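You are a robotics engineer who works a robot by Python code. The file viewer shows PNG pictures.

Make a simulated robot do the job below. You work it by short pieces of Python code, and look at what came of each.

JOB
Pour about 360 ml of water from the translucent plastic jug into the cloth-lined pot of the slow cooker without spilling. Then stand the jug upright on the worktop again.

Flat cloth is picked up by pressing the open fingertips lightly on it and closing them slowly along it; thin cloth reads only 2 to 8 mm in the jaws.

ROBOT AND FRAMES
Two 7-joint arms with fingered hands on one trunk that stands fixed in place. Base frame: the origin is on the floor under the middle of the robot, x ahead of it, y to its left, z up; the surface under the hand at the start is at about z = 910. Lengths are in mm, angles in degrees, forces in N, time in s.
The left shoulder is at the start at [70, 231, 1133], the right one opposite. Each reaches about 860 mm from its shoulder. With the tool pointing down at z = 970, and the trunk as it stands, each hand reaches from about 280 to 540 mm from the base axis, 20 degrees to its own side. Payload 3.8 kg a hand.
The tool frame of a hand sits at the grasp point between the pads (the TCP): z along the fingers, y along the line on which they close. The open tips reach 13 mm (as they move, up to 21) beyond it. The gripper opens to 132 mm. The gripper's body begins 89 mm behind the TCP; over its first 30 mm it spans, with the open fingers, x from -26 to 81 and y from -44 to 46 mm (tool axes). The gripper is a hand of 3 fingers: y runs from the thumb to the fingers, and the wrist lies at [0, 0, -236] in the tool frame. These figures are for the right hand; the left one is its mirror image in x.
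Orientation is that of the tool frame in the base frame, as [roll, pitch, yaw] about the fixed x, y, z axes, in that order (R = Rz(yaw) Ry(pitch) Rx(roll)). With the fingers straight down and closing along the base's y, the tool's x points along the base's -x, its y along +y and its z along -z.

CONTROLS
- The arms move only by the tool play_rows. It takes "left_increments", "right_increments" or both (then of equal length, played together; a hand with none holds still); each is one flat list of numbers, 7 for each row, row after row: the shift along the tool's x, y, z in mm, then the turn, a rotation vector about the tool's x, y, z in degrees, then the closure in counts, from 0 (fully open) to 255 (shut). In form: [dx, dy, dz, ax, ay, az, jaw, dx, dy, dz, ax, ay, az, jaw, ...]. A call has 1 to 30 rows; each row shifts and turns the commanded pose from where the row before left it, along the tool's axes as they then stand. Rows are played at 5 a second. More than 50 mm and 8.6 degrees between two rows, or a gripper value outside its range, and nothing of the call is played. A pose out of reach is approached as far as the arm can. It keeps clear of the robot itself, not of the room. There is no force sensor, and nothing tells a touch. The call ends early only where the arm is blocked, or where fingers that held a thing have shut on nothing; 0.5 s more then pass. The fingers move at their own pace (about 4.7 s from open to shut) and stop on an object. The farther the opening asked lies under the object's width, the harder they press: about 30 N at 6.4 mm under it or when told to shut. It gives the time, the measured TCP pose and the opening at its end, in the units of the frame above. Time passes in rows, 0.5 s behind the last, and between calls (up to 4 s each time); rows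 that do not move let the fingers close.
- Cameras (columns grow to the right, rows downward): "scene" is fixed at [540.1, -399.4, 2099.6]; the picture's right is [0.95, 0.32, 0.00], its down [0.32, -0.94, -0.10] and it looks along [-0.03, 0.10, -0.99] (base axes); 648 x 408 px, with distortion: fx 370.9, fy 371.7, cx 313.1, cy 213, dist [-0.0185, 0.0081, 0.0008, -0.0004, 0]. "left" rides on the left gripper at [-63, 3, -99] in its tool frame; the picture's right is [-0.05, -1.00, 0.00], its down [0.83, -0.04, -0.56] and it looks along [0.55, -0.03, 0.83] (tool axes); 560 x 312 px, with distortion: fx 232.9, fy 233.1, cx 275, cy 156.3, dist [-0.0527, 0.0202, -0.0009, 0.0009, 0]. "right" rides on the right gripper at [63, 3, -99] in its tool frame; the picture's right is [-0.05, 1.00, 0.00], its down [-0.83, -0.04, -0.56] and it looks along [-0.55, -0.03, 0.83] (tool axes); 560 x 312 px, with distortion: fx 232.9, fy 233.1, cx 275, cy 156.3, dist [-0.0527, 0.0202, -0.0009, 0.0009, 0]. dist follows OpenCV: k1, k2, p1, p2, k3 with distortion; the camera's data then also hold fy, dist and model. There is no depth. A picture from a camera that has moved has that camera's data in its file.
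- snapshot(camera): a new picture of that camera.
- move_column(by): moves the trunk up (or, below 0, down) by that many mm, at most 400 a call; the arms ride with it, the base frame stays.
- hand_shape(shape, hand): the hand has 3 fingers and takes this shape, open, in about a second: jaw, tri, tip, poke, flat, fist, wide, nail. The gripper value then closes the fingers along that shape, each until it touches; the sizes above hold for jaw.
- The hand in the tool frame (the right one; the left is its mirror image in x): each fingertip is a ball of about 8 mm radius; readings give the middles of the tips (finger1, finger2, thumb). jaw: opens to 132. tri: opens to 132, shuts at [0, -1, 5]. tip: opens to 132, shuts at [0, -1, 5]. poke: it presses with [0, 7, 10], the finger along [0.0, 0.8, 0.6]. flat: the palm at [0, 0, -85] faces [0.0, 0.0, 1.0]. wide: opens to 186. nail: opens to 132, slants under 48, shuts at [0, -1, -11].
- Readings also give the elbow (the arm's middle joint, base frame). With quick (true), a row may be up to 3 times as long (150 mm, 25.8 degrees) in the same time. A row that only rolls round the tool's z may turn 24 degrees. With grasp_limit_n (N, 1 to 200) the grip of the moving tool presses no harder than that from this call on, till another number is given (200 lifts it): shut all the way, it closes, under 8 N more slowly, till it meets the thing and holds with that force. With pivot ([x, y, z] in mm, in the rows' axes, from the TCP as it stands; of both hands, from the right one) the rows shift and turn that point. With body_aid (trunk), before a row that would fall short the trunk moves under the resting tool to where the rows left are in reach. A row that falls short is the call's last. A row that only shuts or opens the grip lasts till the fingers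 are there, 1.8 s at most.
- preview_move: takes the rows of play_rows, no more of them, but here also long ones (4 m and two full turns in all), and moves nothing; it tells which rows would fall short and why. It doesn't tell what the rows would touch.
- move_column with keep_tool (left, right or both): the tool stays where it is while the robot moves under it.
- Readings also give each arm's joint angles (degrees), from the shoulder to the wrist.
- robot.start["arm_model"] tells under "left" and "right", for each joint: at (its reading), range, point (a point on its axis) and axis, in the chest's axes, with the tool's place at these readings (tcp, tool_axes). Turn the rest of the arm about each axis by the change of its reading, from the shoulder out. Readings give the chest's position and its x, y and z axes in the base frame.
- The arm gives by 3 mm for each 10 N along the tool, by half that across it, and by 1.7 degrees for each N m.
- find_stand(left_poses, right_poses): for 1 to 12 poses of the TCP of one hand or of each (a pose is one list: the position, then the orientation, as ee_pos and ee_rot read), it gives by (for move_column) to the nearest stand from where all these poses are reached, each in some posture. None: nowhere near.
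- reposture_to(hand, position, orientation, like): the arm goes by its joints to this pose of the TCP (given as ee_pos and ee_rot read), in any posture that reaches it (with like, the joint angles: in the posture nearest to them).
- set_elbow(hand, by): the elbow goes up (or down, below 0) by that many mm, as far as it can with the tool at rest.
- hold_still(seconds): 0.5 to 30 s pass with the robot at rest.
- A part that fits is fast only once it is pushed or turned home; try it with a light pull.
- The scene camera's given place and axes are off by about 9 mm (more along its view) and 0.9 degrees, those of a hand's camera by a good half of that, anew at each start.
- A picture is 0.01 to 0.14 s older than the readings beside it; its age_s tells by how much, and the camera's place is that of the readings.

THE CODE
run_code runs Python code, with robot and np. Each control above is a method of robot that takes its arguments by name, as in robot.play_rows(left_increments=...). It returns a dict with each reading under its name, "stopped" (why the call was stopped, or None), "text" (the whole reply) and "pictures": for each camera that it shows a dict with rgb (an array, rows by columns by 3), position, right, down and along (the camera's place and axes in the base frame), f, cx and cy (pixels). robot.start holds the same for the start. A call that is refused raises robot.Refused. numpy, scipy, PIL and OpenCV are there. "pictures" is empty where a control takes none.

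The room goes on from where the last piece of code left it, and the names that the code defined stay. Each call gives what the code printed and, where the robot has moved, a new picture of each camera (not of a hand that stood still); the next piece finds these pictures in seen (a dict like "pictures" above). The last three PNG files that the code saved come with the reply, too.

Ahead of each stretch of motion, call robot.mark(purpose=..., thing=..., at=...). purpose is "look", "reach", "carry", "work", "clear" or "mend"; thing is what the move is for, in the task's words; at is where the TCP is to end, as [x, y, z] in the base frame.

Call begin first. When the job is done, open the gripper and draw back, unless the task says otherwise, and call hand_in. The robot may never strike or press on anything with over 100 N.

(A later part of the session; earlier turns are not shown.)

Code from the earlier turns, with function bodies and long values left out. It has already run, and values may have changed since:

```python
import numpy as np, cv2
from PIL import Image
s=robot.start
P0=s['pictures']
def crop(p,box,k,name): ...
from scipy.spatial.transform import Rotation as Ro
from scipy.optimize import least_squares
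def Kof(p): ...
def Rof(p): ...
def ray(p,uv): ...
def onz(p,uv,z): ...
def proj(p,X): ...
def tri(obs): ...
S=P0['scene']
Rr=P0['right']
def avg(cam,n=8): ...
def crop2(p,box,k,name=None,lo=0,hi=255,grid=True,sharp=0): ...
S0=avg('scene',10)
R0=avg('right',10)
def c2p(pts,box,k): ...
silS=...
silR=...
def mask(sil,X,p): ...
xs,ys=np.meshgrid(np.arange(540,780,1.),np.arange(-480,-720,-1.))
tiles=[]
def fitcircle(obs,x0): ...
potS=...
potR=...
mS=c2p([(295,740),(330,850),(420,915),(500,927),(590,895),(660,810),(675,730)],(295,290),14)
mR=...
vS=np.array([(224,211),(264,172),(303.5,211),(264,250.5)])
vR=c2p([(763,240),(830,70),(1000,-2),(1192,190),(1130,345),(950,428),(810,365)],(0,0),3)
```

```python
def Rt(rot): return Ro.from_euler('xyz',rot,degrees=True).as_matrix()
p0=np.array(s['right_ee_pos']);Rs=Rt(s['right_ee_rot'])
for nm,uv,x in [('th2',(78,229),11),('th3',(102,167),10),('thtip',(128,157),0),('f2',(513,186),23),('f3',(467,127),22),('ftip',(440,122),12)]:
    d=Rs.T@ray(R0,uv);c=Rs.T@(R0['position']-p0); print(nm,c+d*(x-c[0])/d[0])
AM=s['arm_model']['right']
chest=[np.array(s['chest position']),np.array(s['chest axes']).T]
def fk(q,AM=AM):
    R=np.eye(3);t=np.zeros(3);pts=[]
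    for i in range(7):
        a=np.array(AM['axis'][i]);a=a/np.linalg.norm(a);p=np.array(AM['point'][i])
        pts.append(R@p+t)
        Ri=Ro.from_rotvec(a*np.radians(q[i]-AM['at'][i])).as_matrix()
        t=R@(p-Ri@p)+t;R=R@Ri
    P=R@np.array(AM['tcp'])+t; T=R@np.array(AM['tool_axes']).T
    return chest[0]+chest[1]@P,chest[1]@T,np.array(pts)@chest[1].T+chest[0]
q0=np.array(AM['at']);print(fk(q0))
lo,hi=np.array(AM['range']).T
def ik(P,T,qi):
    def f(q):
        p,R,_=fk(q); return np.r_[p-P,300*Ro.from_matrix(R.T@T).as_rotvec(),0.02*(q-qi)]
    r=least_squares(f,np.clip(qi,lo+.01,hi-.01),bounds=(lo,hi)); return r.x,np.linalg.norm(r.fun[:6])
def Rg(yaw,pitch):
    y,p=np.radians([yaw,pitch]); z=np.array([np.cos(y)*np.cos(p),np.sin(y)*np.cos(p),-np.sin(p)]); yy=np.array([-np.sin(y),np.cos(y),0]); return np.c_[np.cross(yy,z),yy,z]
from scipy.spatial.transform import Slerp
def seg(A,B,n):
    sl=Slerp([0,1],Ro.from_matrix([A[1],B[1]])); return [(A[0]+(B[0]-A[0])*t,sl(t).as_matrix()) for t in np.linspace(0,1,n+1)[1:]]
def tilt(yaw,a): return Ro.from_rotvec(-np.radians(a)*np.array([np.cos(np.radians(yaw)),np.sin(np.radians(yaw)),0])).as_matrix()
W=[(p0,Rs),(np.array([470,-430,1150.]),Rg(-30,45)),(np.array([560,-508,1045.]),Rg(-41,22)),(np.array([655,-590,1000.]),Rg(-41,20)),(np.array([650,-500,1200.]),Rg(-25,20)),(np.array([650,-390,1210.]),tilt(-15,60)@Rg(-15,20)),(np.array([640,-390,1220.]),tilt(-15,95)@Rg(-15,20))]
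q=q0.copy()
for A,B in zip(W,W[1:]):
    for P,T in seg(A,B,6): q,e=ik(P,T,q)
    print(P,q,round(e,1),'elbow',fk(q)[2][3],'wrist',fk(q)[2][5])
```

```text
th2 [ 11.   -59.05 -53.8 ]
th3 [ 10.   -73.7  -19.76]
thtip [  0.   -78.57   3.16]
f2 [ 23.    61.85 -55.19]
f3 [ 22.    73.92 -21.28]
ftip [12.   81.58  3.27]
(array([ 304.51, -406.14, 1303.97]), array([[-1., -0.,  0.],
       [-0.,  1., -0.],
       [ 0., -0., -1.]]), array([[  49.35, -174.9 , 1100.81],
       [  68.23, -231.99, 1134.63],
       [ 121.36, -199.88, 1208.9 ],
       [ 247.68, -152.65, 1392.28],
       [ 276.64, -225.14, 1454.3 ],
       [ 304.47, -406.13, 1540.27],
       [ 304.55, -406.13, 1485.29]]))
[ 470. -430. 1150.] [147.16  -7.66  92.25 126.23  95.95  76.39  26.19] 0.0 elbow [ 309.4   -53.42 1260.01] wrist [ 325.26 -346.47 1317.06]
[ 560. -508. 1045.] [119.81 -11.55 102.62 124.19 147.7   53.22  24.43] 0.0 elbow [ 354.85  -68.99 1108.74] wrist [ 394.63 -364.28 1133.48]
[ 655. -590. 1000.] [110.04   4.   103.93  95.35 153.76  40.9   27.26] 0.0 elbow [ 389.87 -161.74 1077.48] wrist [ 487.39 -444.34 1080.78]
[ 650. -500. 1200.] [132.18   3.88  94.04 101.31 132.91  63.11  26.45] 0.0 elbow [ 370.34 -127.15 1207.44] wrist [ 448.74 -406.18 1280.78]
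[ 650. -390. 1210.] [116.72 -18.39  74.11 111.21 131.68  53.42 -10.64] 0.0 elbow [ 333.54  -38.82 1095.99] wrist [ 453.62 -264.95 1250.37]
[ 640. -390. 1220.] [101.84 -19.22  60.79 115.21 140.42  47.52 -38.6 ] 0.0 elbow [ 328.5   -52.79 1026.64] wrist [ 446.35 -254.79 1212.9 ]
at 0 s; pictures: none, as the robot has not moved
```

```python
def rows(cur,poses,jaw,piv=None):
    out=[];P,T=cur
    for i,(P2,T2) in enumerate(poses):
        j=jaw[i] if np.ndim(jaw) else jaw
        out+=list(T.T@(P2-P))+list(np.degrees(Ro.from_matrix(T.T@T2).as_rotvec()))+[j]; P,T=P2,T2
    return [float(x) for x in out]
r=robot.preview_move(right_increments=rows(W[0],W[1:],0)); print(r['text'])
r=robot.preview_move(right_increments=rows(W[0],W[1:4],0)); print(r)
rng=np.random.default_rng(0)
for w in (W[3],W[-1]):
    sol=[]
    for i in range(40):
        q,e=ik(*w,rng.uniform(lo,hi))
        if e<1: sol.append(np.r_[q,fk(q)[2][3]])
    sol=np.array(sol);print(sol[np.argsort(sol[:,-2])].round())
```

```text
right hand would fall short: row 1, 2, 3, 5, 6 (row 1: the arm would meet the other arm; short by 161.0 mm and 38.0 degrees; another posture of the arm reaches the last pose; with body_aid the robot looks for a place from which the rows are in reach)
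right fingertips at the last pose, as now bent (base frame): [[635.0, -408.0, 1147.0], [649.0, -389.0, 1145.0], [644.0, -386.0, 1295.0]]
{'stopped': None, 'text': 'right hand would fall short: row 1, 2, 3 (row 1: the arm would meet the other arm; short by 161.0 mm and 38.0 degrees; another posture of the arm reaches the last pose; with body_aid the robot looks for a place from which the rows are in reach)\nright fingertips at the last pose, as now bent (base frame): [[704.0, -534.0, 987.0], [710.0, -539.0, 1009.0], [609.0, -648.0, 998.0]]', 'right hand would fall short': 'row 1, 2, 3 (row 1: the arm would meet the other arm; short by 161.0 mm and 38.0 degrees; another posture of the arm reaches the last pose; with body_aid the robot looks for a place from which the rows are in reach)', 'right fingertips at the last pose, as now bent (base frame)': [[704.0, -534.0, 987.0], [710.0, -539.0, 1009.0], [609.0, -648.0, 998.0]], 'pictures': {}}
[[  59.   85.  -35.   94. -161.   66.  172.  203. -536. 1089.]
 [  59.   85.  -35.   94. -161.   66.  172.  203. -536. 1089.]
 [  71.   90.  -53.   95.   21.  -63.   -0.  206. -534. 1124.]
 [  52.   80.  -22.   94. -164.   68.  165.  203. -532. 1055.]
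 [  52.   80.  -22.   94. -164.   68.  165.  203. -532. 1055.]
 [  52.   80.  -22.   94. -164.   68.  165.  203. -532. 1055.]
 [  52.   80.  -22.   94. -164.   68.  165.  203. -532. 1055.]
 [  84.   93.  -70.   95.   23.  -61.    5.  209. -531. 1148.]
 [  92.   93.  -81.   95. -157.   60. -172.  212. -528. 1161.]
 [  92.   93.  -82.   95.   23.  -60.    8.  212. -527. 1162.]
 [  98.   93.  -89.   95.   23.  -59.   10.  214. -525. 1170.]
 [ 115.   93. -110.   95. -156.   57. -164.  220. -516. 1194.]
 [ -66.  129.   71.   85.   27.  -54.   14.  214. -502. 1188.]
 [ -49.  132.   47.   86.   30.  -51.   23.  224. -486. 1216.]
 [  47.   56.    6.   93.    3.  -72.  -43.  222. -480.  947.]
 [  48.   51.   11.   94.   -0.  -72.  -48.  230. -462.  930.]
 [ -31.  147.   13.   87.   34.  -41.   44.  254. -427. 1267.]
 [  68.   15.   49.   95.  -21.  -63.  -94.  316. -283.  897.]
 [  73.   11.   57.   95.  -24.  -60. -103.  332. -252.  913.]
 [  81.    6.   67.   95.  154.   56.   66.  351. -217.  942.]
 [ 131.   16.  132.   95.  -12.  -31.  163.  387. -190. 1203.]
 [  93.    3.   82.   95.  152.   50.   51.  372. -184.  991.]
 [ 128.   13.  128.   95.  -16.  -32.  172.  390. -180. 1182.]
 [ 128.   13.  127.   95.  164.   33.   -8.  390. -180. 1181.]
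 [ 128.   13.  127.   95.  164.   33.   -8.  390. -180. 1181.]
 [ 128.   13.  127.   95.  164.   33.   -8.  390. -180. 1181.]
 [ 121.    8.  118.   95.  -21.  -36. -172.  393. -167. 1139.]
 [ 119.    8.  116.   95.  -22.  -36. -169.  393. -165. 1130.]
 [ 113.    5.  107.   95.  -25.  -40. -157.  391. -161. 1092.]]
[[ 110.   84.  -72.  115.   14.  -92.  -97.  263. -490. 1194.]
 [ 120.   85.  -85.  116. -164.   91.   88.  257. -486. 1218.]
 [ 121.   85.  -85.  116. -164.   91.   88.  257. -486. 1218.]
 [ 121.   85.  -85.  116. -164.   91.   88.  257. -486. 1218.]
 [ 121.   85.  -85.  116. -164.   91.   88.  257. -486. 1219.]
 [ 122.   85.  -87.  116. -164.   91.   89.  256. -485. 1222.]
 [ 135.   84. -102.  115.   19.  -89.  -86.  250. -477. 1249.]
 [ 135.   84. -103.  115.   19.  -89.  -86.  250. -477. 1249.]
 [  78.   67.  -25.  114.   -2.  -95. -123.  297. -471. 1071.]
 [ -42.  136.   74.  106.   21.  -85.  -86.  234. -462. 1247.]
 [ -17.  143.   42.  107. -149.   78.  108.  219. -425. 1307.]
 [ 167.   72. -147.  114.   28.  -80.  -65.  232. -419. 1342.]
 [ -12.  147.   34.  107.   33.  -76.  -68.  215. -408. 1324.]
 [ -12.  147.   34.  107.   33.  -76.  -68.  215. -408. 1324.]
 [ -12.  147.   34.  107.   33.  -76.  -68.  215. -408. 1324.]
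 [ -12.  147.   34.  107. -147.   76.  112.  215. -408. 1324.]
 [ -12.  147.   34.  107. -147.   76.  112.  215. -408. 1324.]
 [  72.   47.   -6.  114.  164.   92.   35.  323. -408.  988.]
 [  72.   47.   -6.  114.  164.   92.   35.  323. -408.  988.]
 [  72.   47.   -6.  114.  164.   92.   35.  323. -408.  988.]
 [  71.   43.   -2.  114.  161.   90.   30.  327. -390.  974.]
 [  78.    7.   24.  114.  144.   72.   -4.  346. -211.  935.]
 [  79.    5.   26.  114.  143.   70.   -7.  346. -196.  938.]
 [  80.    3.   28.  114.  142.   69.   -8.  346. -188.  939.]
 [  80.    3.   28.  114.  -38.  -69.  172.  346. -188.  939.]
 [  80.    3.   28.  114.  -38.  -69.  172.  346. -188.  939.]
 [  84.   -4.   35.  114.  140.   63.  -15.  344. -147.  953.]
 [  85.   -5.   36.  114.  140.   62.  -17.  343. -139.  957.]
 [  87.   -7.   40.  115.  140.   60.  -20.  342. -124.  965.]
 [  94.  -15.   50.  115.  -41.  -53.  150.  335.  -82.  995.]
 [ 167.   -2.  147.  114.   25.  -33.   23.  256.  -58. 1333.]
 [ 167.   -2.  147.  114.   25.  -33.   23.  256.  -58. 1333.]
 [ 103.  -20.   62.  115.  141.   47.  -40.  328.  -50. 1031.]
 [ 161.   -9.  139.  115. -164.   29. -140.  265.  -32. 1297.]
 [ 113.  -23.   75.  115.  -36.  -41.  130.  319.  -26. 1069.]
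 [ 113.  -23.   75.  115.  -36.  -41.  129.  319.  -25. 1070.]
 [ 137.  -23.  105.  115.  159.   31.  -82.  296.   -0. 1167.]]
at 0 s; pictures: scene
```

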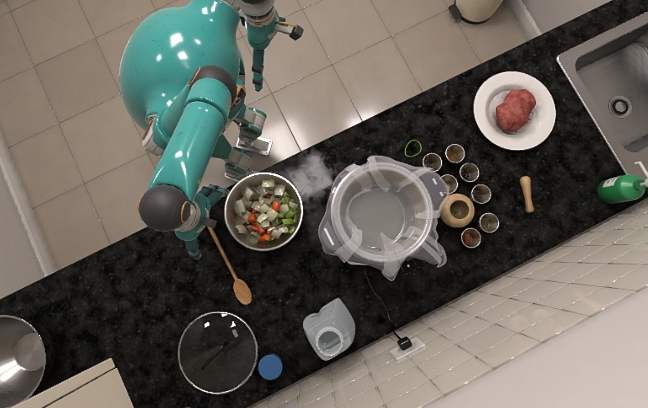

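```python
qg=np.array([105,93,-97,95,23,-58,12.])
for P,yaw,pit in [((480,-450,1230),-41,60),((500,-470,1200),-41,55),((470,-445,1200),-41,45),((450,-430,1200),-41,40),((520,-480,1130),-41,48)]:
    q=qg.copy()
    for PP,T in seg(W[3],(np.array(P,float),Rg(yaw,pit)),6): q,e=ik(PP,T,q)
    print(P,q,round(e,1),fk(q)[2][3])
    for t in np.linspace(0,1,9):
        p,R,pts=fk(q0+(q-q0)*t); print('   ',p.round(),R[:,2],pts[3].round(),pts[5].round())
```

```text
(480, -450, 1230) [ 141.34   95.38  -75.49   95.19   86.55 -113.79  -25.43] 0.0 [ 188.08 -506.04 1260.19]
    [ 305. -406. 1304.] [ 0. -0. -1.] [ 248. -153. 1392.] [ 304. -406. 1540.]
    [ 209. -581. 1358.] [ 0.02 -0.54 -0.84] [ 258. -207. 1396.] [ 204. -453. 1557.]
    [  32. -648. 1476.] [-0.37 -0.84 -0.4 ] [ 263. -258. 1392.] [ 119. -450. 1571.]
    [-113. -551. 1633.] [-0.77 -0.6   0.2 ] [ 263. -307. 1382.] [  70. -409. 1586.]
    [ -95. -344. 1766.] [-0.71  0.03  0.71] [ 260. -352. 1367.] [  71. -351. 1599.]
    [ 111. -171. 1795.] [-0.05  0.56  0.83] [ 252. -395. 1346.] [ 123. -303. 1600.]
    [ 381. -152. 1675.] [0.72 0.56 0.41] [ 239. -435. 1321.] [ 212. -285. 1578.]
    [ 533. -283. 1447.] [ 0.94  0.11 -0.33] [ 218. -473. 1292.] [ 311. -309. 1524.]
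    [ 480. -450. 1230.] [ 0.38 -0.33 -0.87] [ 188. -506. 1260.] [ 391. -372. 1435.]
(500, -470, 1200) [ 137.04   98.99  -77.49  100.08   81.68 -105.61  -25.11] 0.0 [ 175.98 -517.02 1246.14]
    [ 305. -406. 1304.] [ 0. -0. -1.] [ 248. -153. 1392.] [ 304. -406. 1540.]
    [ 204. -578. 1351.] [ 0.   -0.51 -0.86] [ 260. -210. 1394.] [ 203. -456. 1553.]
    [  24. -643. 1459.] [-0.39 -0.8  -0.45] [ 267. -264. 1389.] [ 117. -453. 1565.]
    [-121. -545. 1611.] [-0.81 -0.58  0.14] [ 268. -314. 1376.] [  69. -409. 1579.]
    [-101. -340. 1748.] [-0.74  0.04  0.67] [ 264. -362. 1358.] [  75. -349. 1590.]
    [ 112. -171. 1784.] [-0.09  0.55  0.83] [ 254. -406. 1335.] [ 134. -300. 1587.]
    [ 393. -156. 1668.] [0.7  0.54 0.46] [ 237. -448. 1308.] [ 227. -284. 1558.]
    [ 554. -294. 1434.] [ 0.96  0.08 -0.26] [ 212. -485. 1278.] [ 326. -313. 1494.]
    [ 500. -470. 1200.] [ 0.43 -0.38 -0.82] [ 176. -517. 1246.] [ 398. -381. 1394.]
(470, -445, 1200) [ 137.1   103.48  -75.13  117.06   77.12 -106.41  -15.25] 0.0 [ 153.35 -526.89 1239.05]
    [ 305. -406. 1304.] [ 0. -0. -1.] [ 248. -153. 1392.] [ 304. -406. 1540.]
    [ 195. -578. 1336.] [-0.   -0.48 -0.88] [ 260. -213. 1395.] [ 195. -464. 1543.]
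    [   2. -640. 1423.] [-0.41 -0.75 -0.52] [ 266. -270. 1388.] [  99. -462. 1545.]
    [-161. -538. 1556.] [-0.85 -0.52  0.02] [ 265. -324. 1375.] [  41. -415. 1551.]
    [-157. -325. 1687.] [-0.83  0.09  0.55] [ 258. -374. 1356.] [  39. -347. 1557.]
    [  47. -146. 1735.] [-0.19  0.6   0.77] [ 245. -419. 1331.] [  91. -289. 1552.]
    [ 332. -125. 1640.] [0.64 0.59 0.49] [ 224. -461. 1303.] [ 180. -264. 1523.]
    [ 508. -263. 1425.] [ 0.98  0.08 -0.16] [ 194. -498. 1272.] [ 275. -281. 1462.]
    [ 470. -445. 1200.] [ 0.53 -0.46 -0.71] [ 153. -527. 1239.] [ 344. -335. 1367.]
(450, -430, 1200) [ 137.52  105.06  -73.7   125.56   75.37 -108.29  -10.  ] 0.0 [ 144.85 -529.81 1236.98]
    [ 305. -406. 1304.] [ 0. -0. -1.] [ 248. -153. 1392.] [ 304. -406. 1540.]
    [ 192. -578. 1329.] [-0.   -0.47 -0.88] [ 260. -214. 1395.] [ 192. -467. 1538.]
    [  -8. -639. 1406.] [-0.41 -0.73 -0.54] [ 265. -273. 1389.] [  90. -466. 1535.]
    [-178. -533. 1530.] [-0.87 -0.49 -0.03] [ 263. -327. 1375.] [  28. -416. 1536.]
    [-181. -315. 1656.] [-0.86  0.12  0.5 ] [ 255. -378. 1355.] [  22. -344. 1539.]
    [  18. -131. 1706.] [-0.22  0.64  0.74] [ 241. -424. 1331.] [  71. -282. 1532.]
    [ 303. -108. 1619.] [0.62 0.61 0.49] [ 218. -466. 1302.] [ 157. -252. 1502.]
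    [ 482. -246. 1415.] [ 0.99  0.08 -0.12] [ 187. -502. 1270.] [ 248. -265. 1442.]
    [ 450. -430. 1200.] [ 0.58 -0.5  -0.64] [ 145. -530. 1237.] [ 313. -311. 1352.]
(520, -480, 1130) [128.91 103.99 -82.3  111.57  72.98 -92.32 -17.07] 0.0 [ 157.02 -530.41 1226.55]
    [ 305. -406. 1304.] [ 0. -0. -1.] [ 248. -153. 1392.] [ 304. -406. 1540.]
    [ 195. -572. 1337.] [-0.02 -0.47 -0.88] [ 265. -213. 1391.] [ 200. -461. 1546.]
    [   8. -627. 1430.] [-0.44 -0.73 -0.52] [ 274. -271. 1382.] [ 111. -454. 1553.]
    [-136. -521. 1572.] [-0.86 -0.51  0.03] [ 276. -325. 1365.] [  67. -401. 1565.]
    [-108. -311. 1708.] [-0.81  0.09  0.58] [ 271. -375. 1343.] [  83. -332. 1571.]
    [ 117. -141. 1745.] [-0.16  0.59  0.79] [ 258. -422. 1316.] [ 155. -280. 1558.]
    [ 412. -132. 1626.] [0.66 0.58 0.48] [ 236. -464. 1287.] [ 256. -268. 1511.]
    [ 582. -284. 1380.] [ 0.98  0.08 -0.19] [ 203. -501. 1256.] [ 350. -304. 1425.]
    [ 520. -480. 1130.] [ 0.51 -0.44 -0.74] [ 157. -530. 1227.] [ 401. -376. 1306.]
at 0 s; pictures: none, as the robot has not moved
```

```python
qb=np.array([129,104,-82,112,-107,92,163.])
for P,yaw,pit in [((500,-470,1200),-41,55),((510,-475,1150),-41,50)]:
    q,e=ik(np.array(P,float),Rg(yaw,pit),qb)
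    print(P,q,round(e,1),fk(q)[2][3])
    for t in np.linspace(0,1,9):
        p,R,pts=fk(q0+(q-q0)*t); print('   ',p.round(),R[:,2],pts[3].round(),pts[5].round())
def ike(P,T,qi,ez,bounded=False):
    def f(q):
        p,R,pts=fk(q); return np.r_[p-P,300*Ro.from_matrix(R.T@T).as_rotvec(),0.1*(pts[3][2]-ez)]
    r=least_squares(f,qi); return r.x
for pit in (15,20,25,30,35):
    for ez in (1060,1100,1140,1180):
        print(pit,ez,ike(np.array([655,-590,1010.]),Rg(-41,pit),np.array([70,90,-50,95,-155,65,170.]),ez).round())
for a in (0,50,95):
    for ez in (1120,1200,1280):
        print('pour',a,ez,ike(np.array([650,-390,1220.]),tilt(-10,a)@Rg(-10,25),np.array([110,85,-70,115,-140,85,150.]),ez).round())
```

```text
(500, -470, 1200) [137.01  99.   -77.43 100.07 -98.32 105.63 154.87] 0.0 [ 175.98 -517.03 1246.12]
    [ 305. -406. 1304.] [ 0. -0. -1.] [ 248. -153. 1392.] [ 304. -406. 1540.]
    [ 151. -452. 1323.] [-0.22  0.02 -0.98] [ 260. -210. 1394.] [ 203. -456. 1553.]
    [  25. -400. 1354.] [-0.39  0.23 -0.89] [ 267. -264. 1389.] [ 117. -453. 1565.]
    [ -15. -286. 1396.] [-0.36  0.52 -0.78] [ 268. -314. 1376.] [  69. -409. 1579.]
    [  52. -175. 1431.] [-0.1   0.73 -0.67] [ 264. -362. 1358.] [  75. -349. 1590.]
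    [ 197. -129. 1436.] [ 0.27  0.72 -0.64] [ 254. -406. 1335.] [ 134. -300. 1587.]
    [ 359. -176. 1395.] [ 0.56  0.46 -0.69] [ 237. -448. 1308.] [ 227. -284. 1559.]
    [ 474. -304. 1310.] [ 0.63  0.04 -0.78] [ 212. -485. 1278.] [ 326. -313. 1494.]
    [ 500. -470. 1200.] [ 0.43 -0.38 -0.82] [ 176. -517. 1246.] [ 398. -381. 1394.]
(510, -475, 1150) [ 131.34  103.34  -80.43  109.73 -103.72   96.48  160.87] 0.0 [ 158.85 -528.38 1230.88]
    [ 305. -406. 1304.] [ 0. -0. -1.] [ 248. -153. 1392.] [ 304. -406. 1540.]
    [ 144. -455. 1318.] [-0.24  0.02 -0.97] [ 263. -213. 1392.] [ 200. -461. 1547.]
    [  15. -395. 1348.] [-0.41  0.26 -0.88] [ 272. -270. 1384.] [ 111. -455. 1555.]
    [ -19. -270. 1391.] [-0.35  0.57 -0.74] [ 273. -324. 1368.] [  65. -405. 1566.]
    [  63. -156. 1425.] [-0.06  0.77 -0.63] [ 268. -373. 1347.] [  77. -339. 1574.]
    [ 222. -115. 1422.] [ 0.33  0.72 -0.6 ] [ 256. -420. 1321.] [ 143. -286. 1564.]
    [ 389. -173. 1367.] [ 0.62  0.42 -0.66] [ 234. -462. 1292.] [ 242. -272. 1523.]
    [ 497. -309. 1269.] [ 0.67 -0.01 -0.74] [ 202. -499. 1261.] [ 338. -305. 1444.]
    [ 510. -475. 1150.] [ 0.49 -0.42 -0.77] [ 159. -528. 1231.] [ 395. -375. 1331.]
15 1060 [  52.   81.  -25.   95. -170.   67.  170.]
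15 1100 [  61.   87.  -41.   96. -167.   65.  179.]
15 1140 [  79.   92.  -66.   97. -164.   63.  188.]
15 1180 [ 106.   93. -100.   97. -163.   61.  198.]
20 1060 [  53.   80.  -22.   94. -163.   68.  164.]
20 1100 [  61.   87.  -38.   94. -159.   66.  172.]
20 1140 [  78.   92.  -61.   95. -157.   62.  181.]
20 1180 [ 104.   94.  -95.   96. -155.   59.  190.]
25 1060 [  55.   79.  -20.   92. -157.   70.  158.]
25 1100 [  62.   86.  -35.   92. -152.   67.  166.]
25 1140 [  78.   92.  -57.   93. -149.   63.  174.]
25 1180 [ 103.   94.  -90.   94. -147.   58.  182.]
30 1060 [  57.   78.  -18.   89. -151.   73.  152.]
30 1100 [  64.   85.  -33.   90. -146.   69.  160.]
30 1140 [  78.   91.  -55.   90. -142.   64.  167.]
30 1180 [ 102.   94.  -86.   91. -139.   58.  175.]
35 1060 [  60.   77.  -16.   86. -147.   76.  146.]
35 1100 [  66.   84.  -31.   86. -140.   71.  154.]
35 1140 [  80.   90.  -53.   87. -135.   65.  161.]
35 1180 [ 102.   93.  -83.   88. -131.   59.  167.]
pour 0 1120 [  83.   76.  -13.  102. -132.   85.  130.]
pour 0 1200 [ 104.   92.  -50.  103. -120.   69.  142.]
pour 0 1280 [ 163.   93. -123.  103. -115.   53.  151.]
pour 50 1120 [  89.   71.  -27.  107. -156.   97.   95.]
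pour 50 1200 [ 110.   84.  -60.  108. -144.   88.  111.]
pour 50 1280 [ 149.   86. -110.  108. -136.   76.  125.]
pour 95 1120 [  88.   75.  -41.  112. -176.   93.   68.]
pour 95 1200 [ 113.   83.  -76.  113. -167.   91.   85.]
pour 95 1280 [ 147.   81. -119.  113. -159.   86.  101.]
at 0 s; pictures: none, as the robot has not moved
```

```python
A=lambda *a: np.array(a,float)
W=[(p0,Rs),(A(430,-490,1230),Rg(-15,72)),(A(517,-520,1130),Rg(-28,54)),(A(590,-535,1050),Rg(-41,26)),(A(655,-590,1010),Rg(-41,25)),(A(660,-580,1150),Rg(-30,25)),(A(680,-440,1190),tilt(0,30)@Rg(0,25)),(A(680,-410,1190),tilt(0,60)@Rg(0,25)),(A(680,-400,1220),tilt(0,100)@Rg(0,25))]
r=robot.preview_move(right_increments=rows(W[0],W[1:],0)); print(r['text'])
q=q0.copy()
for a,b in zip(W,W[1:]):
    for P,T in seg(a,b,6): q,e=ik(P,T,q)
    print(P,q.round(),round(e,1),'elbow',fk(q)[2][3].round(),'wrist',fk(q)[2][5].round())
```

```text
every row is in reach
right fingertips at the last pose, as now bent (base frame): [[679.0, -425.0, 1149.0], [689.0, -404.0, 1146.0], [683.0, -388.0, 1294.0]]
[ 430. -490. 1230.] [157.  21.  91.  86.  63.  98.  26.] 0.0 elbow [ 300. -195. 1358.] wrist [ 359. -471. 1455.]
[ 517. -520. 1130.] [146.  13. 100. 103.  90.  74.  29.] 0.0 elbow [ 345. -161. 1291.] wrist [ 394. -455. 1321.]
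[ 590. -535. 1050.] [127.  -3. 108. 114. 140.  48.  23.] 0.0 elbow [ 370. -103. 1158.] wrist [ 430. -396. 1154.]
[ 655. -590. 1010.] [118.   8. 110.  93. 143.  40.  27.] 0.0 elbow [ 394. -168. 1128.] wrist [ 493. -450. 1110.]
[ 660. -580. 1150.] [132.  15. 103.  90. 128.  55.  26.] 0.0 elbow [ 383. -190. 1219.] wrist [ 475. -473. 1250.]
[ 680. -440. 1190.] [131.   2.  94.  99. 137.  71.  -9.] 0.0 elbow [ 369. -118. 1198.] wrist [ 466. -390. 1276.]
[ 680. -410. 1190.] [121. -11.  84. 107. 145.  60. -28.] 0.0 elbow [ 356.  -70. 1125.] wrist [ 466. -324. 1240.]
[ 680. -400. 1220.] [103. -13.  67. 110. 161.  51. -57.] 0.0 elbow [ 350.  -81. 1037.] wrist [ 466. -302. 1203.]
at 0 s; pictures: scene
```

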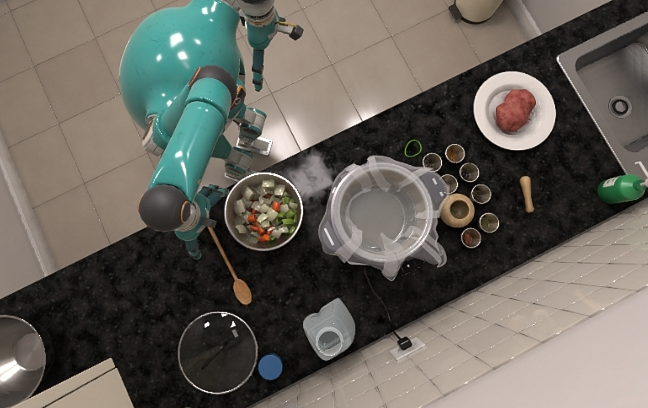

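```python
cur=(p0,Rs)
def path(start,wps,step=35,ang=6):
    out=[];a=start
    for b in wps:
        n=int(np.ceil(max(np.linalg.norm(b[0]-a[0])/step,np.degrees(Ro.from_matrix(a[1].T@b[1]).magnitude())/ang,1)))
        out+=seg(a,b,n);a=b
    return out
def play(poses,jaw,**kw):
    global cur,last
    r=robot.play_rows(right_increments=rows(cur,poses,jaw),**kw); cur=poses[-1]; last=r
    print('stopped',r['stopped'],'t',r['clock'])
    for k in r:
        if k.startswith('right') or k.startswith('chest p'): print(k,r[k])
    print('aim',cur[0],Ro.from_matrix(cur[1]).as_euler('xyz',degrees=True))
    return r
robot.mark(purpose='reach',thing='translucent plastic jug',at=W[2][0].tolist())
r=play(path(cur,W[1:3],30),0)
R1=avg('right',6)
crop2(R1,(130,0,430,312),4,'a.png',40,220,sharp=.6)
```

```text
stopped None t 2.7
right_ee_pos [514.9, -518.2, 1127.0]
right_ee_rot [179.7, 35.7, 151.8]
right_opening 131.8
right_shape jaw
right_fingertips [[12.6, 74.6, 5.0], [-11.6, 75.2, 4.6], [0.0, -74.6, 3.9]]
right_joint angles [145.7, 13.2, 99.8, 103.0, 90.3, 74.4, 28.7]
right_elbow [348.0, -164.2, 1289.0]
right joints allow a turn about the tool's z of [140.0, -200.0]
chest position [31.8, -0.4, 1106.9]
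aim [ 517. -520. 1130.] [180.  36. 152.]
at 3 s; pictures: scene, right, a.png
```

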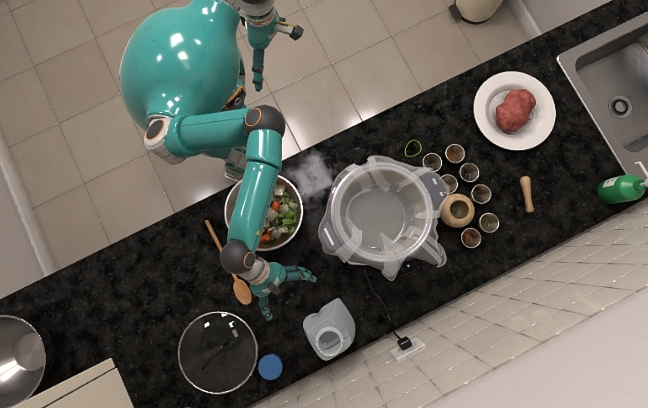

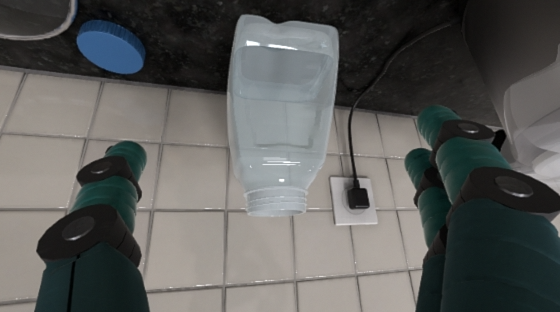

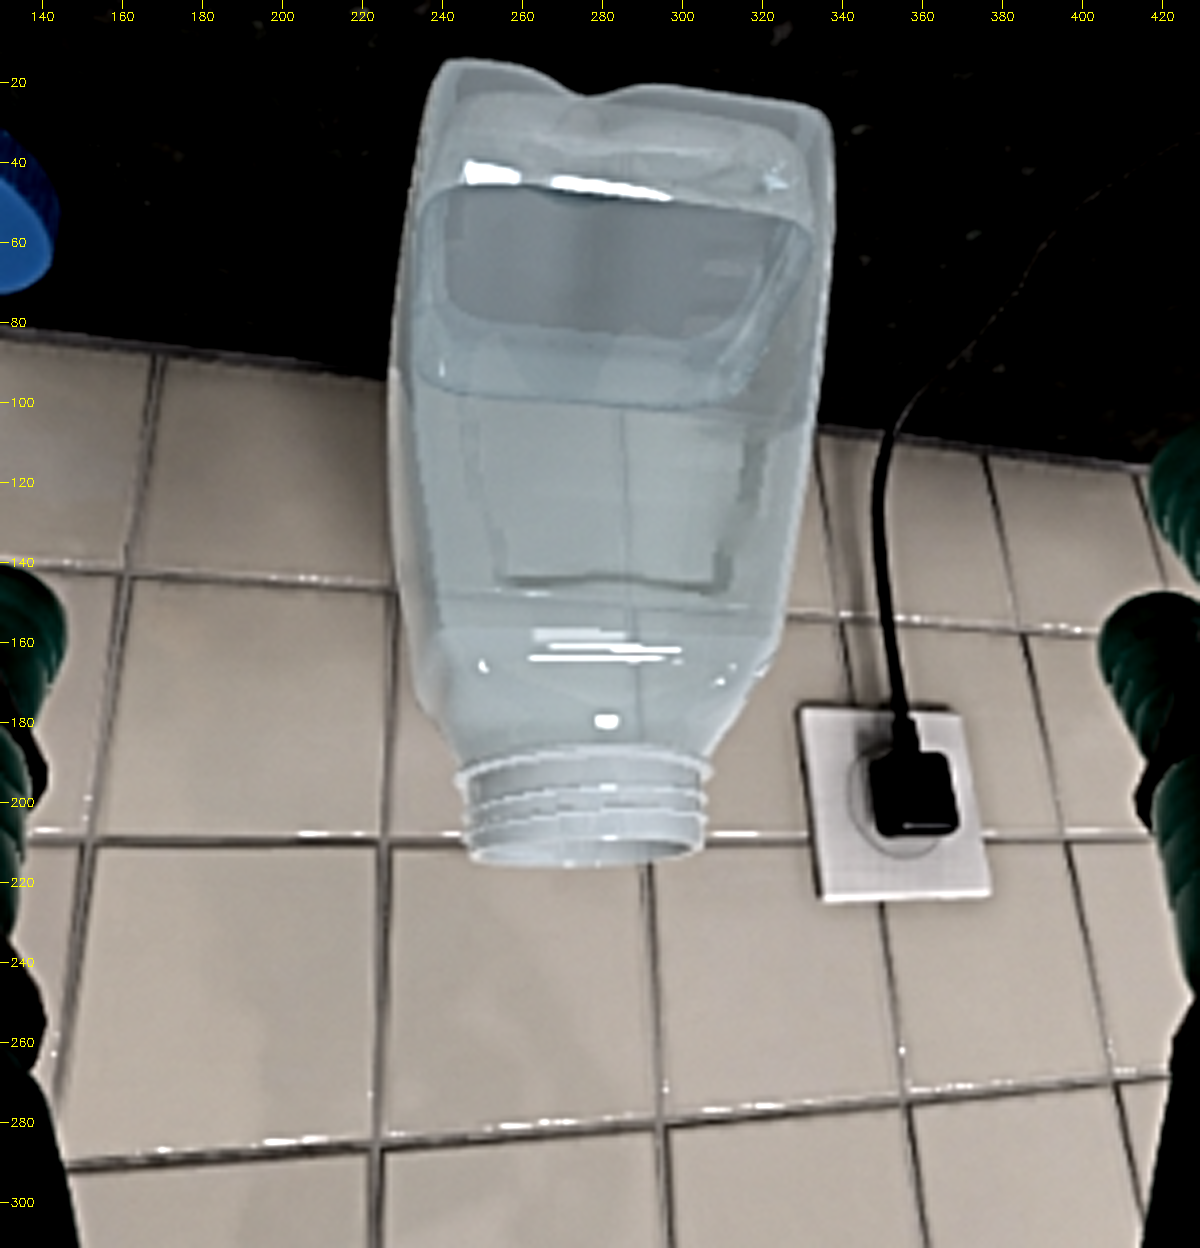

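```python
print({k:v for k,v in R1.items() if k not in('rgb','f32')})
Y=-41.
def frame(Y): 
    v=A(np.cos(np.radians(Y)),np.sin(np.radians(Y)),0);u=A(-v[1],v[0],0);return u,v
U,V=frame(Y);Z=A(0,0,1);M=A(650.5,-600,0)
def rect(p,O,a,b,ra,rb,k=4,lo=40,hi=220,sharp=.8,st=20):
    aa,bb=np.meshgrid(np.arange(ra[0],ra[1],np.sign(ra[1]-ra[0])/k),np.arange(rb[0],rb[1],np.sign(rb[1]-rb[0])/k))
    X=O+aa.reshape(-1,1)*a+bb.reshape(-1,1)*b
    uv=proj(p,X).astype(np.float32)
    f=p.get('f32',p['rgb'].astype(np.float32)); f=f+sharp*(f-cv2.GaussianBlur(f,(0,0),2))
    im=cv2.remap(f,uv[:,0].reshape(aa.shape),uv[:,1].reshape(aa.shape),cv2.INTER_CUBIC)
    im=np.clip((im-lo)/(hi-lo)*255,0,255).astype(np.uint8).copy()
    for t in range(-2000,2000,st):
        if min(ra)<t<max(ra): x=int(abs(t-ra[0])*k);cv2.line(im,(x,0),(x,8),(255,255,0));cv2.putText(im,str(t),(x-10,20),0,.4,(255,60,0))
        if min(rb)<t<max(rb): y=int(abs(t-rb[0])*k);cv2.line(im,(0,y),(8,y),(255,255,0));cv2.putText(im,str(t),(10,y+4),0,.4,(255,60,0))
        for t2 in range(-2000,2000,st):
            if min(ra)<t<max(ra) and min(rb)<t2<max(rb): cv2.circle(im,(int(abs(t-ra[0])*k),int(abs(t2-rb[0])*k)),1,(255,0,0),-1)
    return im
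Image.fromarray(np.hstack([rect(p,M-35*V,U,Z,(105,-75),(1170,890)) for p in (R1,R0)])).save('a.png')
Image.fromarray(np.hstack([rect(p,M+975*Z,U,V,(100,-70),(80,-90),3,70,200) for p in (R1,R0,S0)])).save('b.png')
crop2(R1,(220,5,345,125),10,'c.png',90,200,sharp=.6)
```

```text
{'position': array([ 420.2, -466. , 1170.1]), 'right': array([0.51, 0.86, 0.03]), 'down': array([ 0.28, -0.2 ,  0.94]), 'along': array([ 0.81, -0.46, -0.35]), 'f': 232.9, 'cx': 275.0, 'cy': 156.3, 'fy': 233.1, 'dist': array([-0.05,  0.02, -0.  ,  0.  ,  0.  ]), 'model': 'radial', 'age_s': 0.135}
at 3 s; pictures: a.png, b.png, c.png
```

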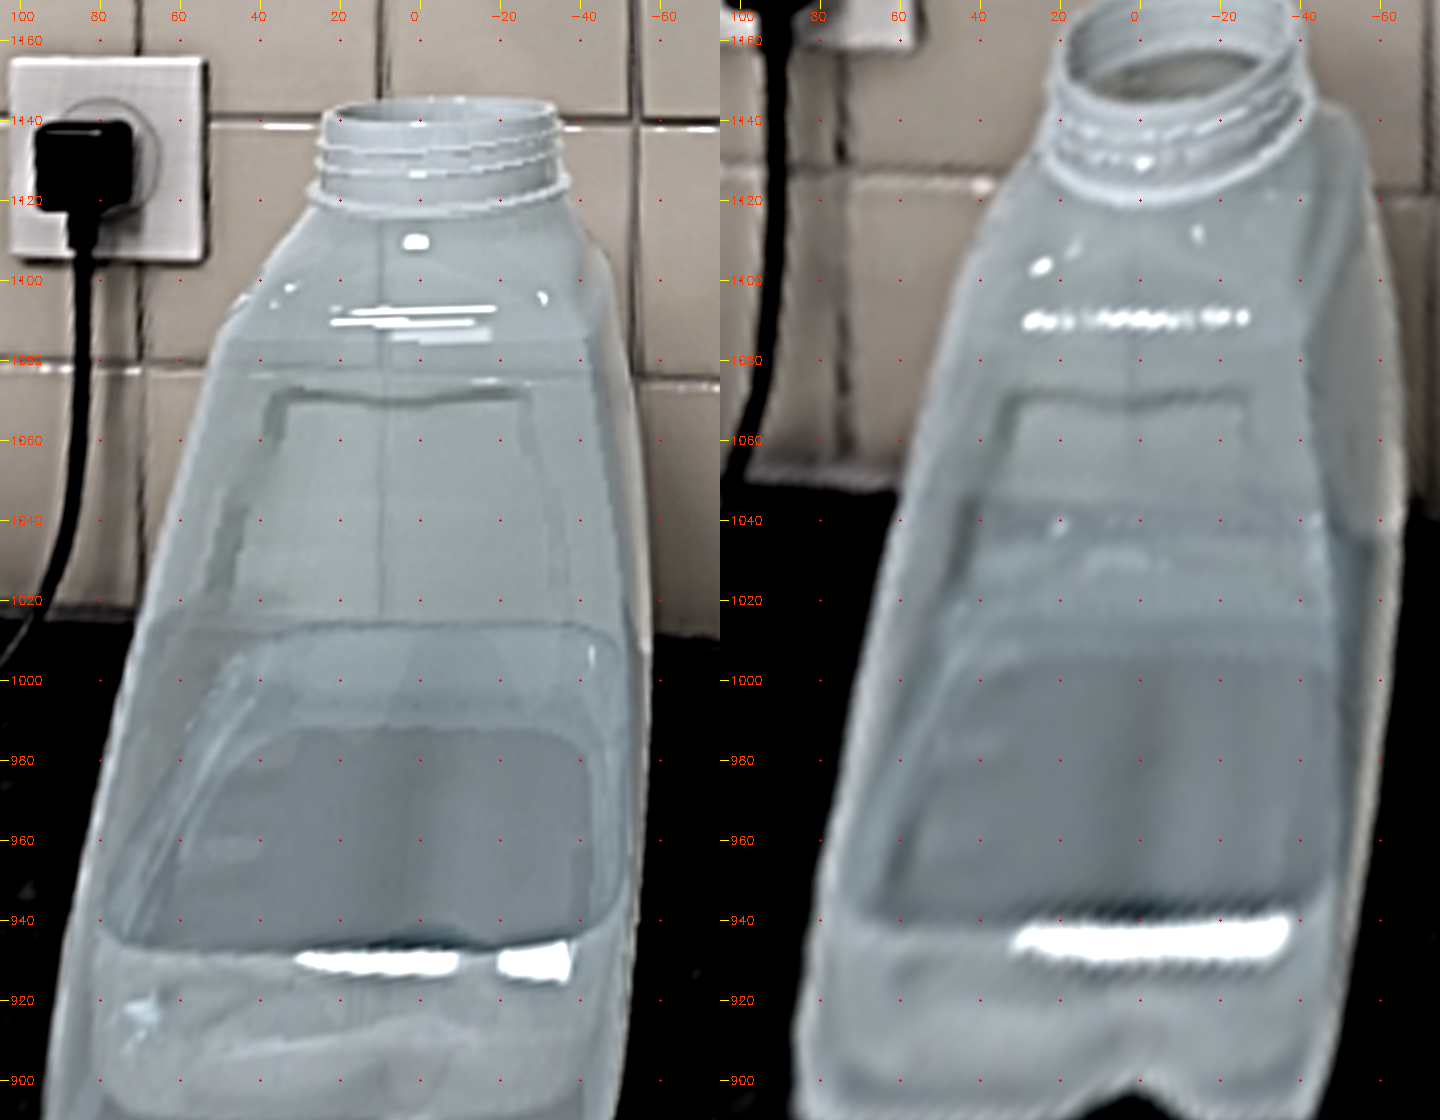

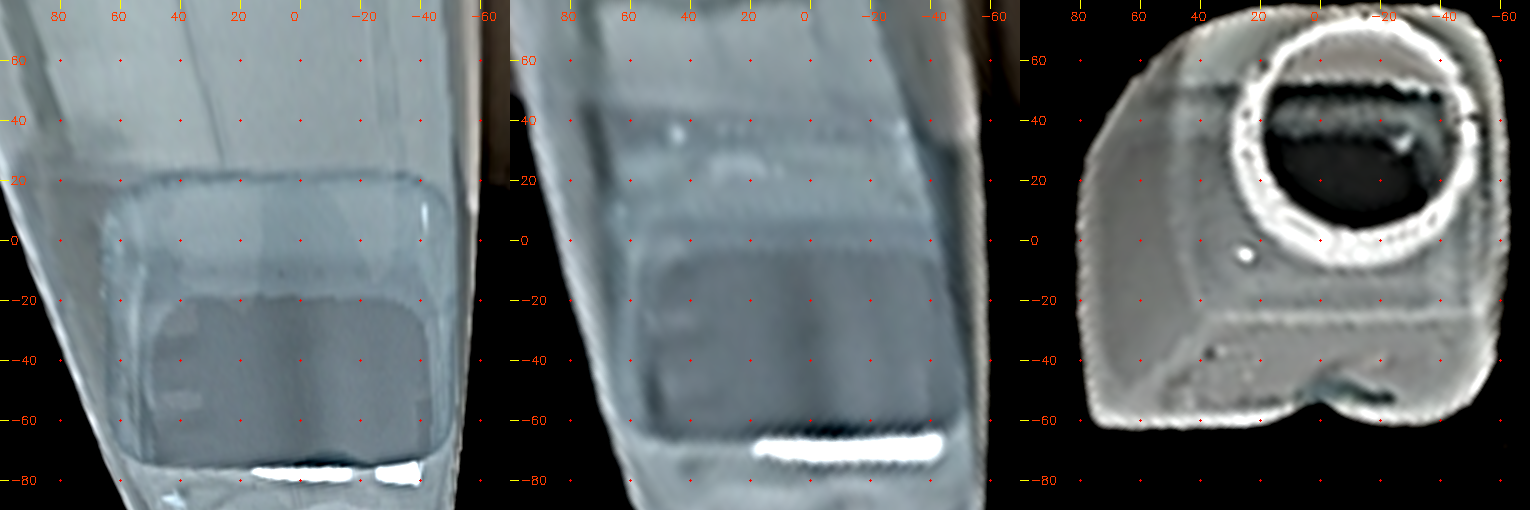

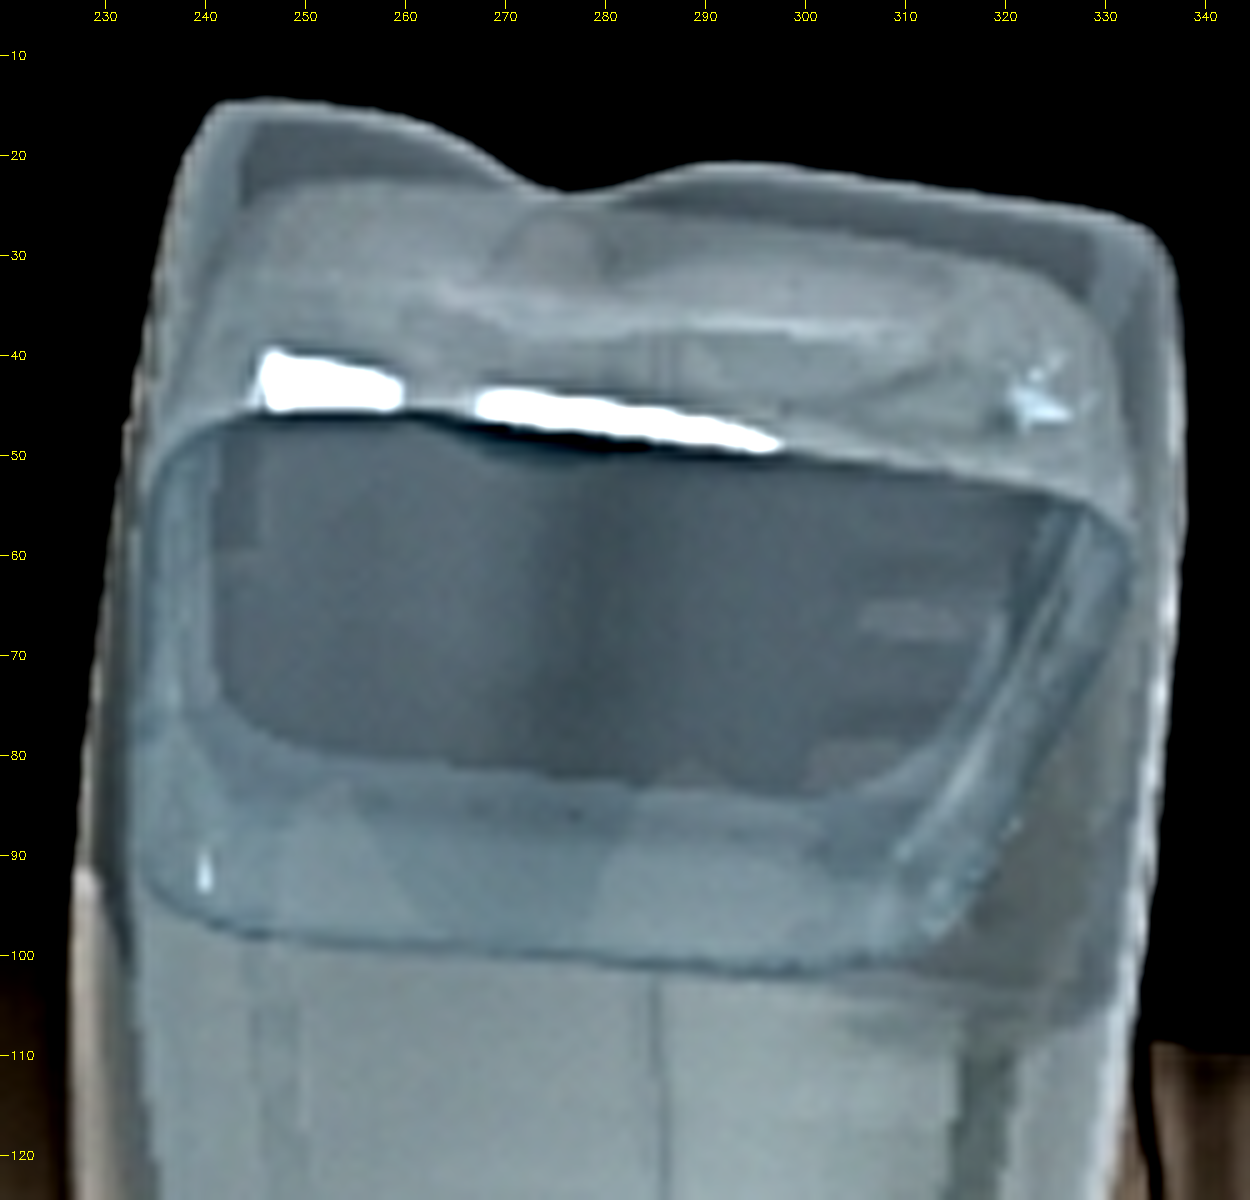

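```python
G=M+4*U+0*V+1058*Z; LIP=M+31*U+1140*Z
def pourpose(lip,yaw,a,pit):
    Q=tilt(yaw,a)@Ro.from_euler('z',yaw-Y,degrees=True).as_matrix()
    return (lip+Q@(G-LIP),Q@Rg(Y,pit))
for pit in (18,25,32):
  for yaw in (-10,0,10,20):
    u_,v_=frame(yaw)
    w=pourpose(A(677,-236,1200)-25*u_,yaw,107,pit)
    def f(q):
        p,R,pts=fk(q); return np.r_[p-w[0],300*Ro.from_matrix(R.T@w[1]).as_rotvec(),q[4]-160]
    q=least_squares(f,A(103,-13,67,110,161,51,-57)).x
    print(pit,yaw,q.round(),fk(q)[2][3].round(),fk(q)[2][5].round())
    WW=[(G-75*V+22*Z,Rg(Y,pit+8)),(G,Rg(Y,pit)),(G+100*Z,Rg(Y,pit)),pourpose(A(690,-420,1290),yaw,30,pit),pourpose(A(677,-236,1250)-70*u_,yaw,65,pit),pourpose(A(677,-236,1205)-25*u_,yaw,88,pit),w]
    print('    ',robot.preview_move(right_increments=rows(cur,WW,0))['text'].split('\n')[0])
```

```text
18 -10 [137. -27. 102. 114. 160.  33. -92.] [ 281.   14. 1160.] [ 451. -222. 1228.]
     every row is in reach
18 0 [108. -19.  67. 113. 160.  56. -66.] [ 334.  -48. 1056.] [ 452. -262. 1228.]
     every row is in reach
18 10 [ 144.  -12.  113.  110.  168.   59. -109.] [ 315.  -39. 1223.] [ 460. -300. 1232.]
     right hand would fall short: row 7 (row 7: joint 5 at its end (1 is at the shoulder); short by 14.0 mm and 11.0 degrees; another posture of the arm reaches the last pose; with body_aid the robot looks for a place from which the rows are in reach)
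18 20 [ 163.   13.  143.  104.  160.   62. -142.] [ 290. -136. 1350.] [ 475. -337. 1228.]
     right hand would fall short: row 7 (row 7: the arm would meet the other arm; short by 10.0 mm and 8.0 degrees; another posture of the arm reaches the last pose; with body_aid the robot looks for a place from which the rows are in reach)
25 -10 [137. -29. 103. 110. 160.  21. -91.] [ 274.   21. 1155.] [ 466. -199. 1221.]
     every row is in reach
25 0 [123. -25.  86. 111. 160.  39. -80.] [ 307.   -7. 1109.] [ 463. -236. 1221.]
     every row is in reach
25 10 [ 96. -11.  52. 110. 165.  58. -53.] [ 350.  -99. 1008.] [ 466. -271. 1222.]
     right hand would fall short: row 7 (row 7: joint 5 at its end (1 is at the shoulder); short by 5.0 mm and 4.0 degrees; another posture of the arm reaches the last pose; with body_aid the robot looks for a place from which the rows are in reach)
25 20 [ 168.   17.  153.  105.  169.   55. -157.] [ 272. -154. 1374.] [ 475. -312. 1223.]
     right hand would fall short: row 7 (row 7: joint 5 at its end (1 is at the shoulder); short by 19.0 mm and 14.0 degrees; another posture of the arm reaches the last pose; with body_aid the robot looks for a place from which the rows are in reach)
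32 -10 [137. -30. 105. 106. 160.   8. -90.] [ 271.   23. 1153.] [ 484. -177. 1213.]
     every row is in reach
32 0 [127. -27.  93. 109. 160.  26. -83.] [ 293.    6. 1122.] [ 477. -212. 1213.]
     every row is in reach
32 10 [105. -19.  65. 109. 160.  45. -61.] [ 331.  -50. 1041.] [ 475. -247. 1213.]
     every row is in reach
32 20 [ 94.  -8.  51. 106. 170.  57. -51.] [ 354. -114. 1000.] [ 481. -278. 1216.]
     right hand would fall short: row 7 (row 7: joint 5 at its end (1 is at the shoulder); short by 15.0 mm and 12.0 degrees; another posture of the arm reaches the last pose; with body_aid the robot looks for a place from which the rows are in reach)
at 3 s; pictures: scene
```

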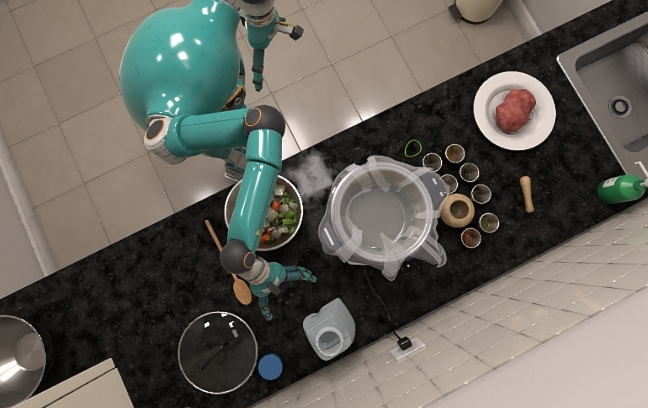

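```python
pre=(M+4*U-85*V+1090*Z,Rg(Y,35))
robot.mark(purpose='reach',thing='translucent plastic jug',at=pre[0].tolist())
r=play(path(cur,[pre],18,4.5),0)
R2=avg('right',8)
r=robot.snapshot(camera='scene');print(r['text'])
print(R2['position'],(R2['position']-M)@U,(R2['position']-M)@V)
Image.fromarray(rect(R2,M,U,Z,(140,-130),(1170,930),4)).save('a.png')
Image.fromarray(np.hstack([rect(p,M+952*Z,U,V,(100,-70),(80,-90),3,70,200) for p in (R2,R1,S0)])).save('b.png')
```

```text
stopped None t 4.8
right_ee_pos [589.0, -540.4, 1088.4]
right_ee_rot [-179.9, 55.0, 139.0]
right_opening 131.8
right_shape jaw
right_fingertips [[12.6, 74.6, 5.0], [-11.6, 75.2, 4.6], [0.0, -74.6, 3.9]]
right_joint angles [134.1, 3.9, 105.2, 106.0, 115.8, 51.9, 35.3]
right_elbow [368.8, -125.7, 1212.9]
right joints allow a turn about the tool's z of [200.0, -260.0]
chest position [31.2, -0.4, 1109.2]
aim [ 588.97 -541.22 1090.  ] [180.  55. 139.]
taken
[ 501.3 -461.2 1096.8] 6.869682609537088 -203.66366259312
at 5 s; pictures: scene, right, a.png, b.png
```

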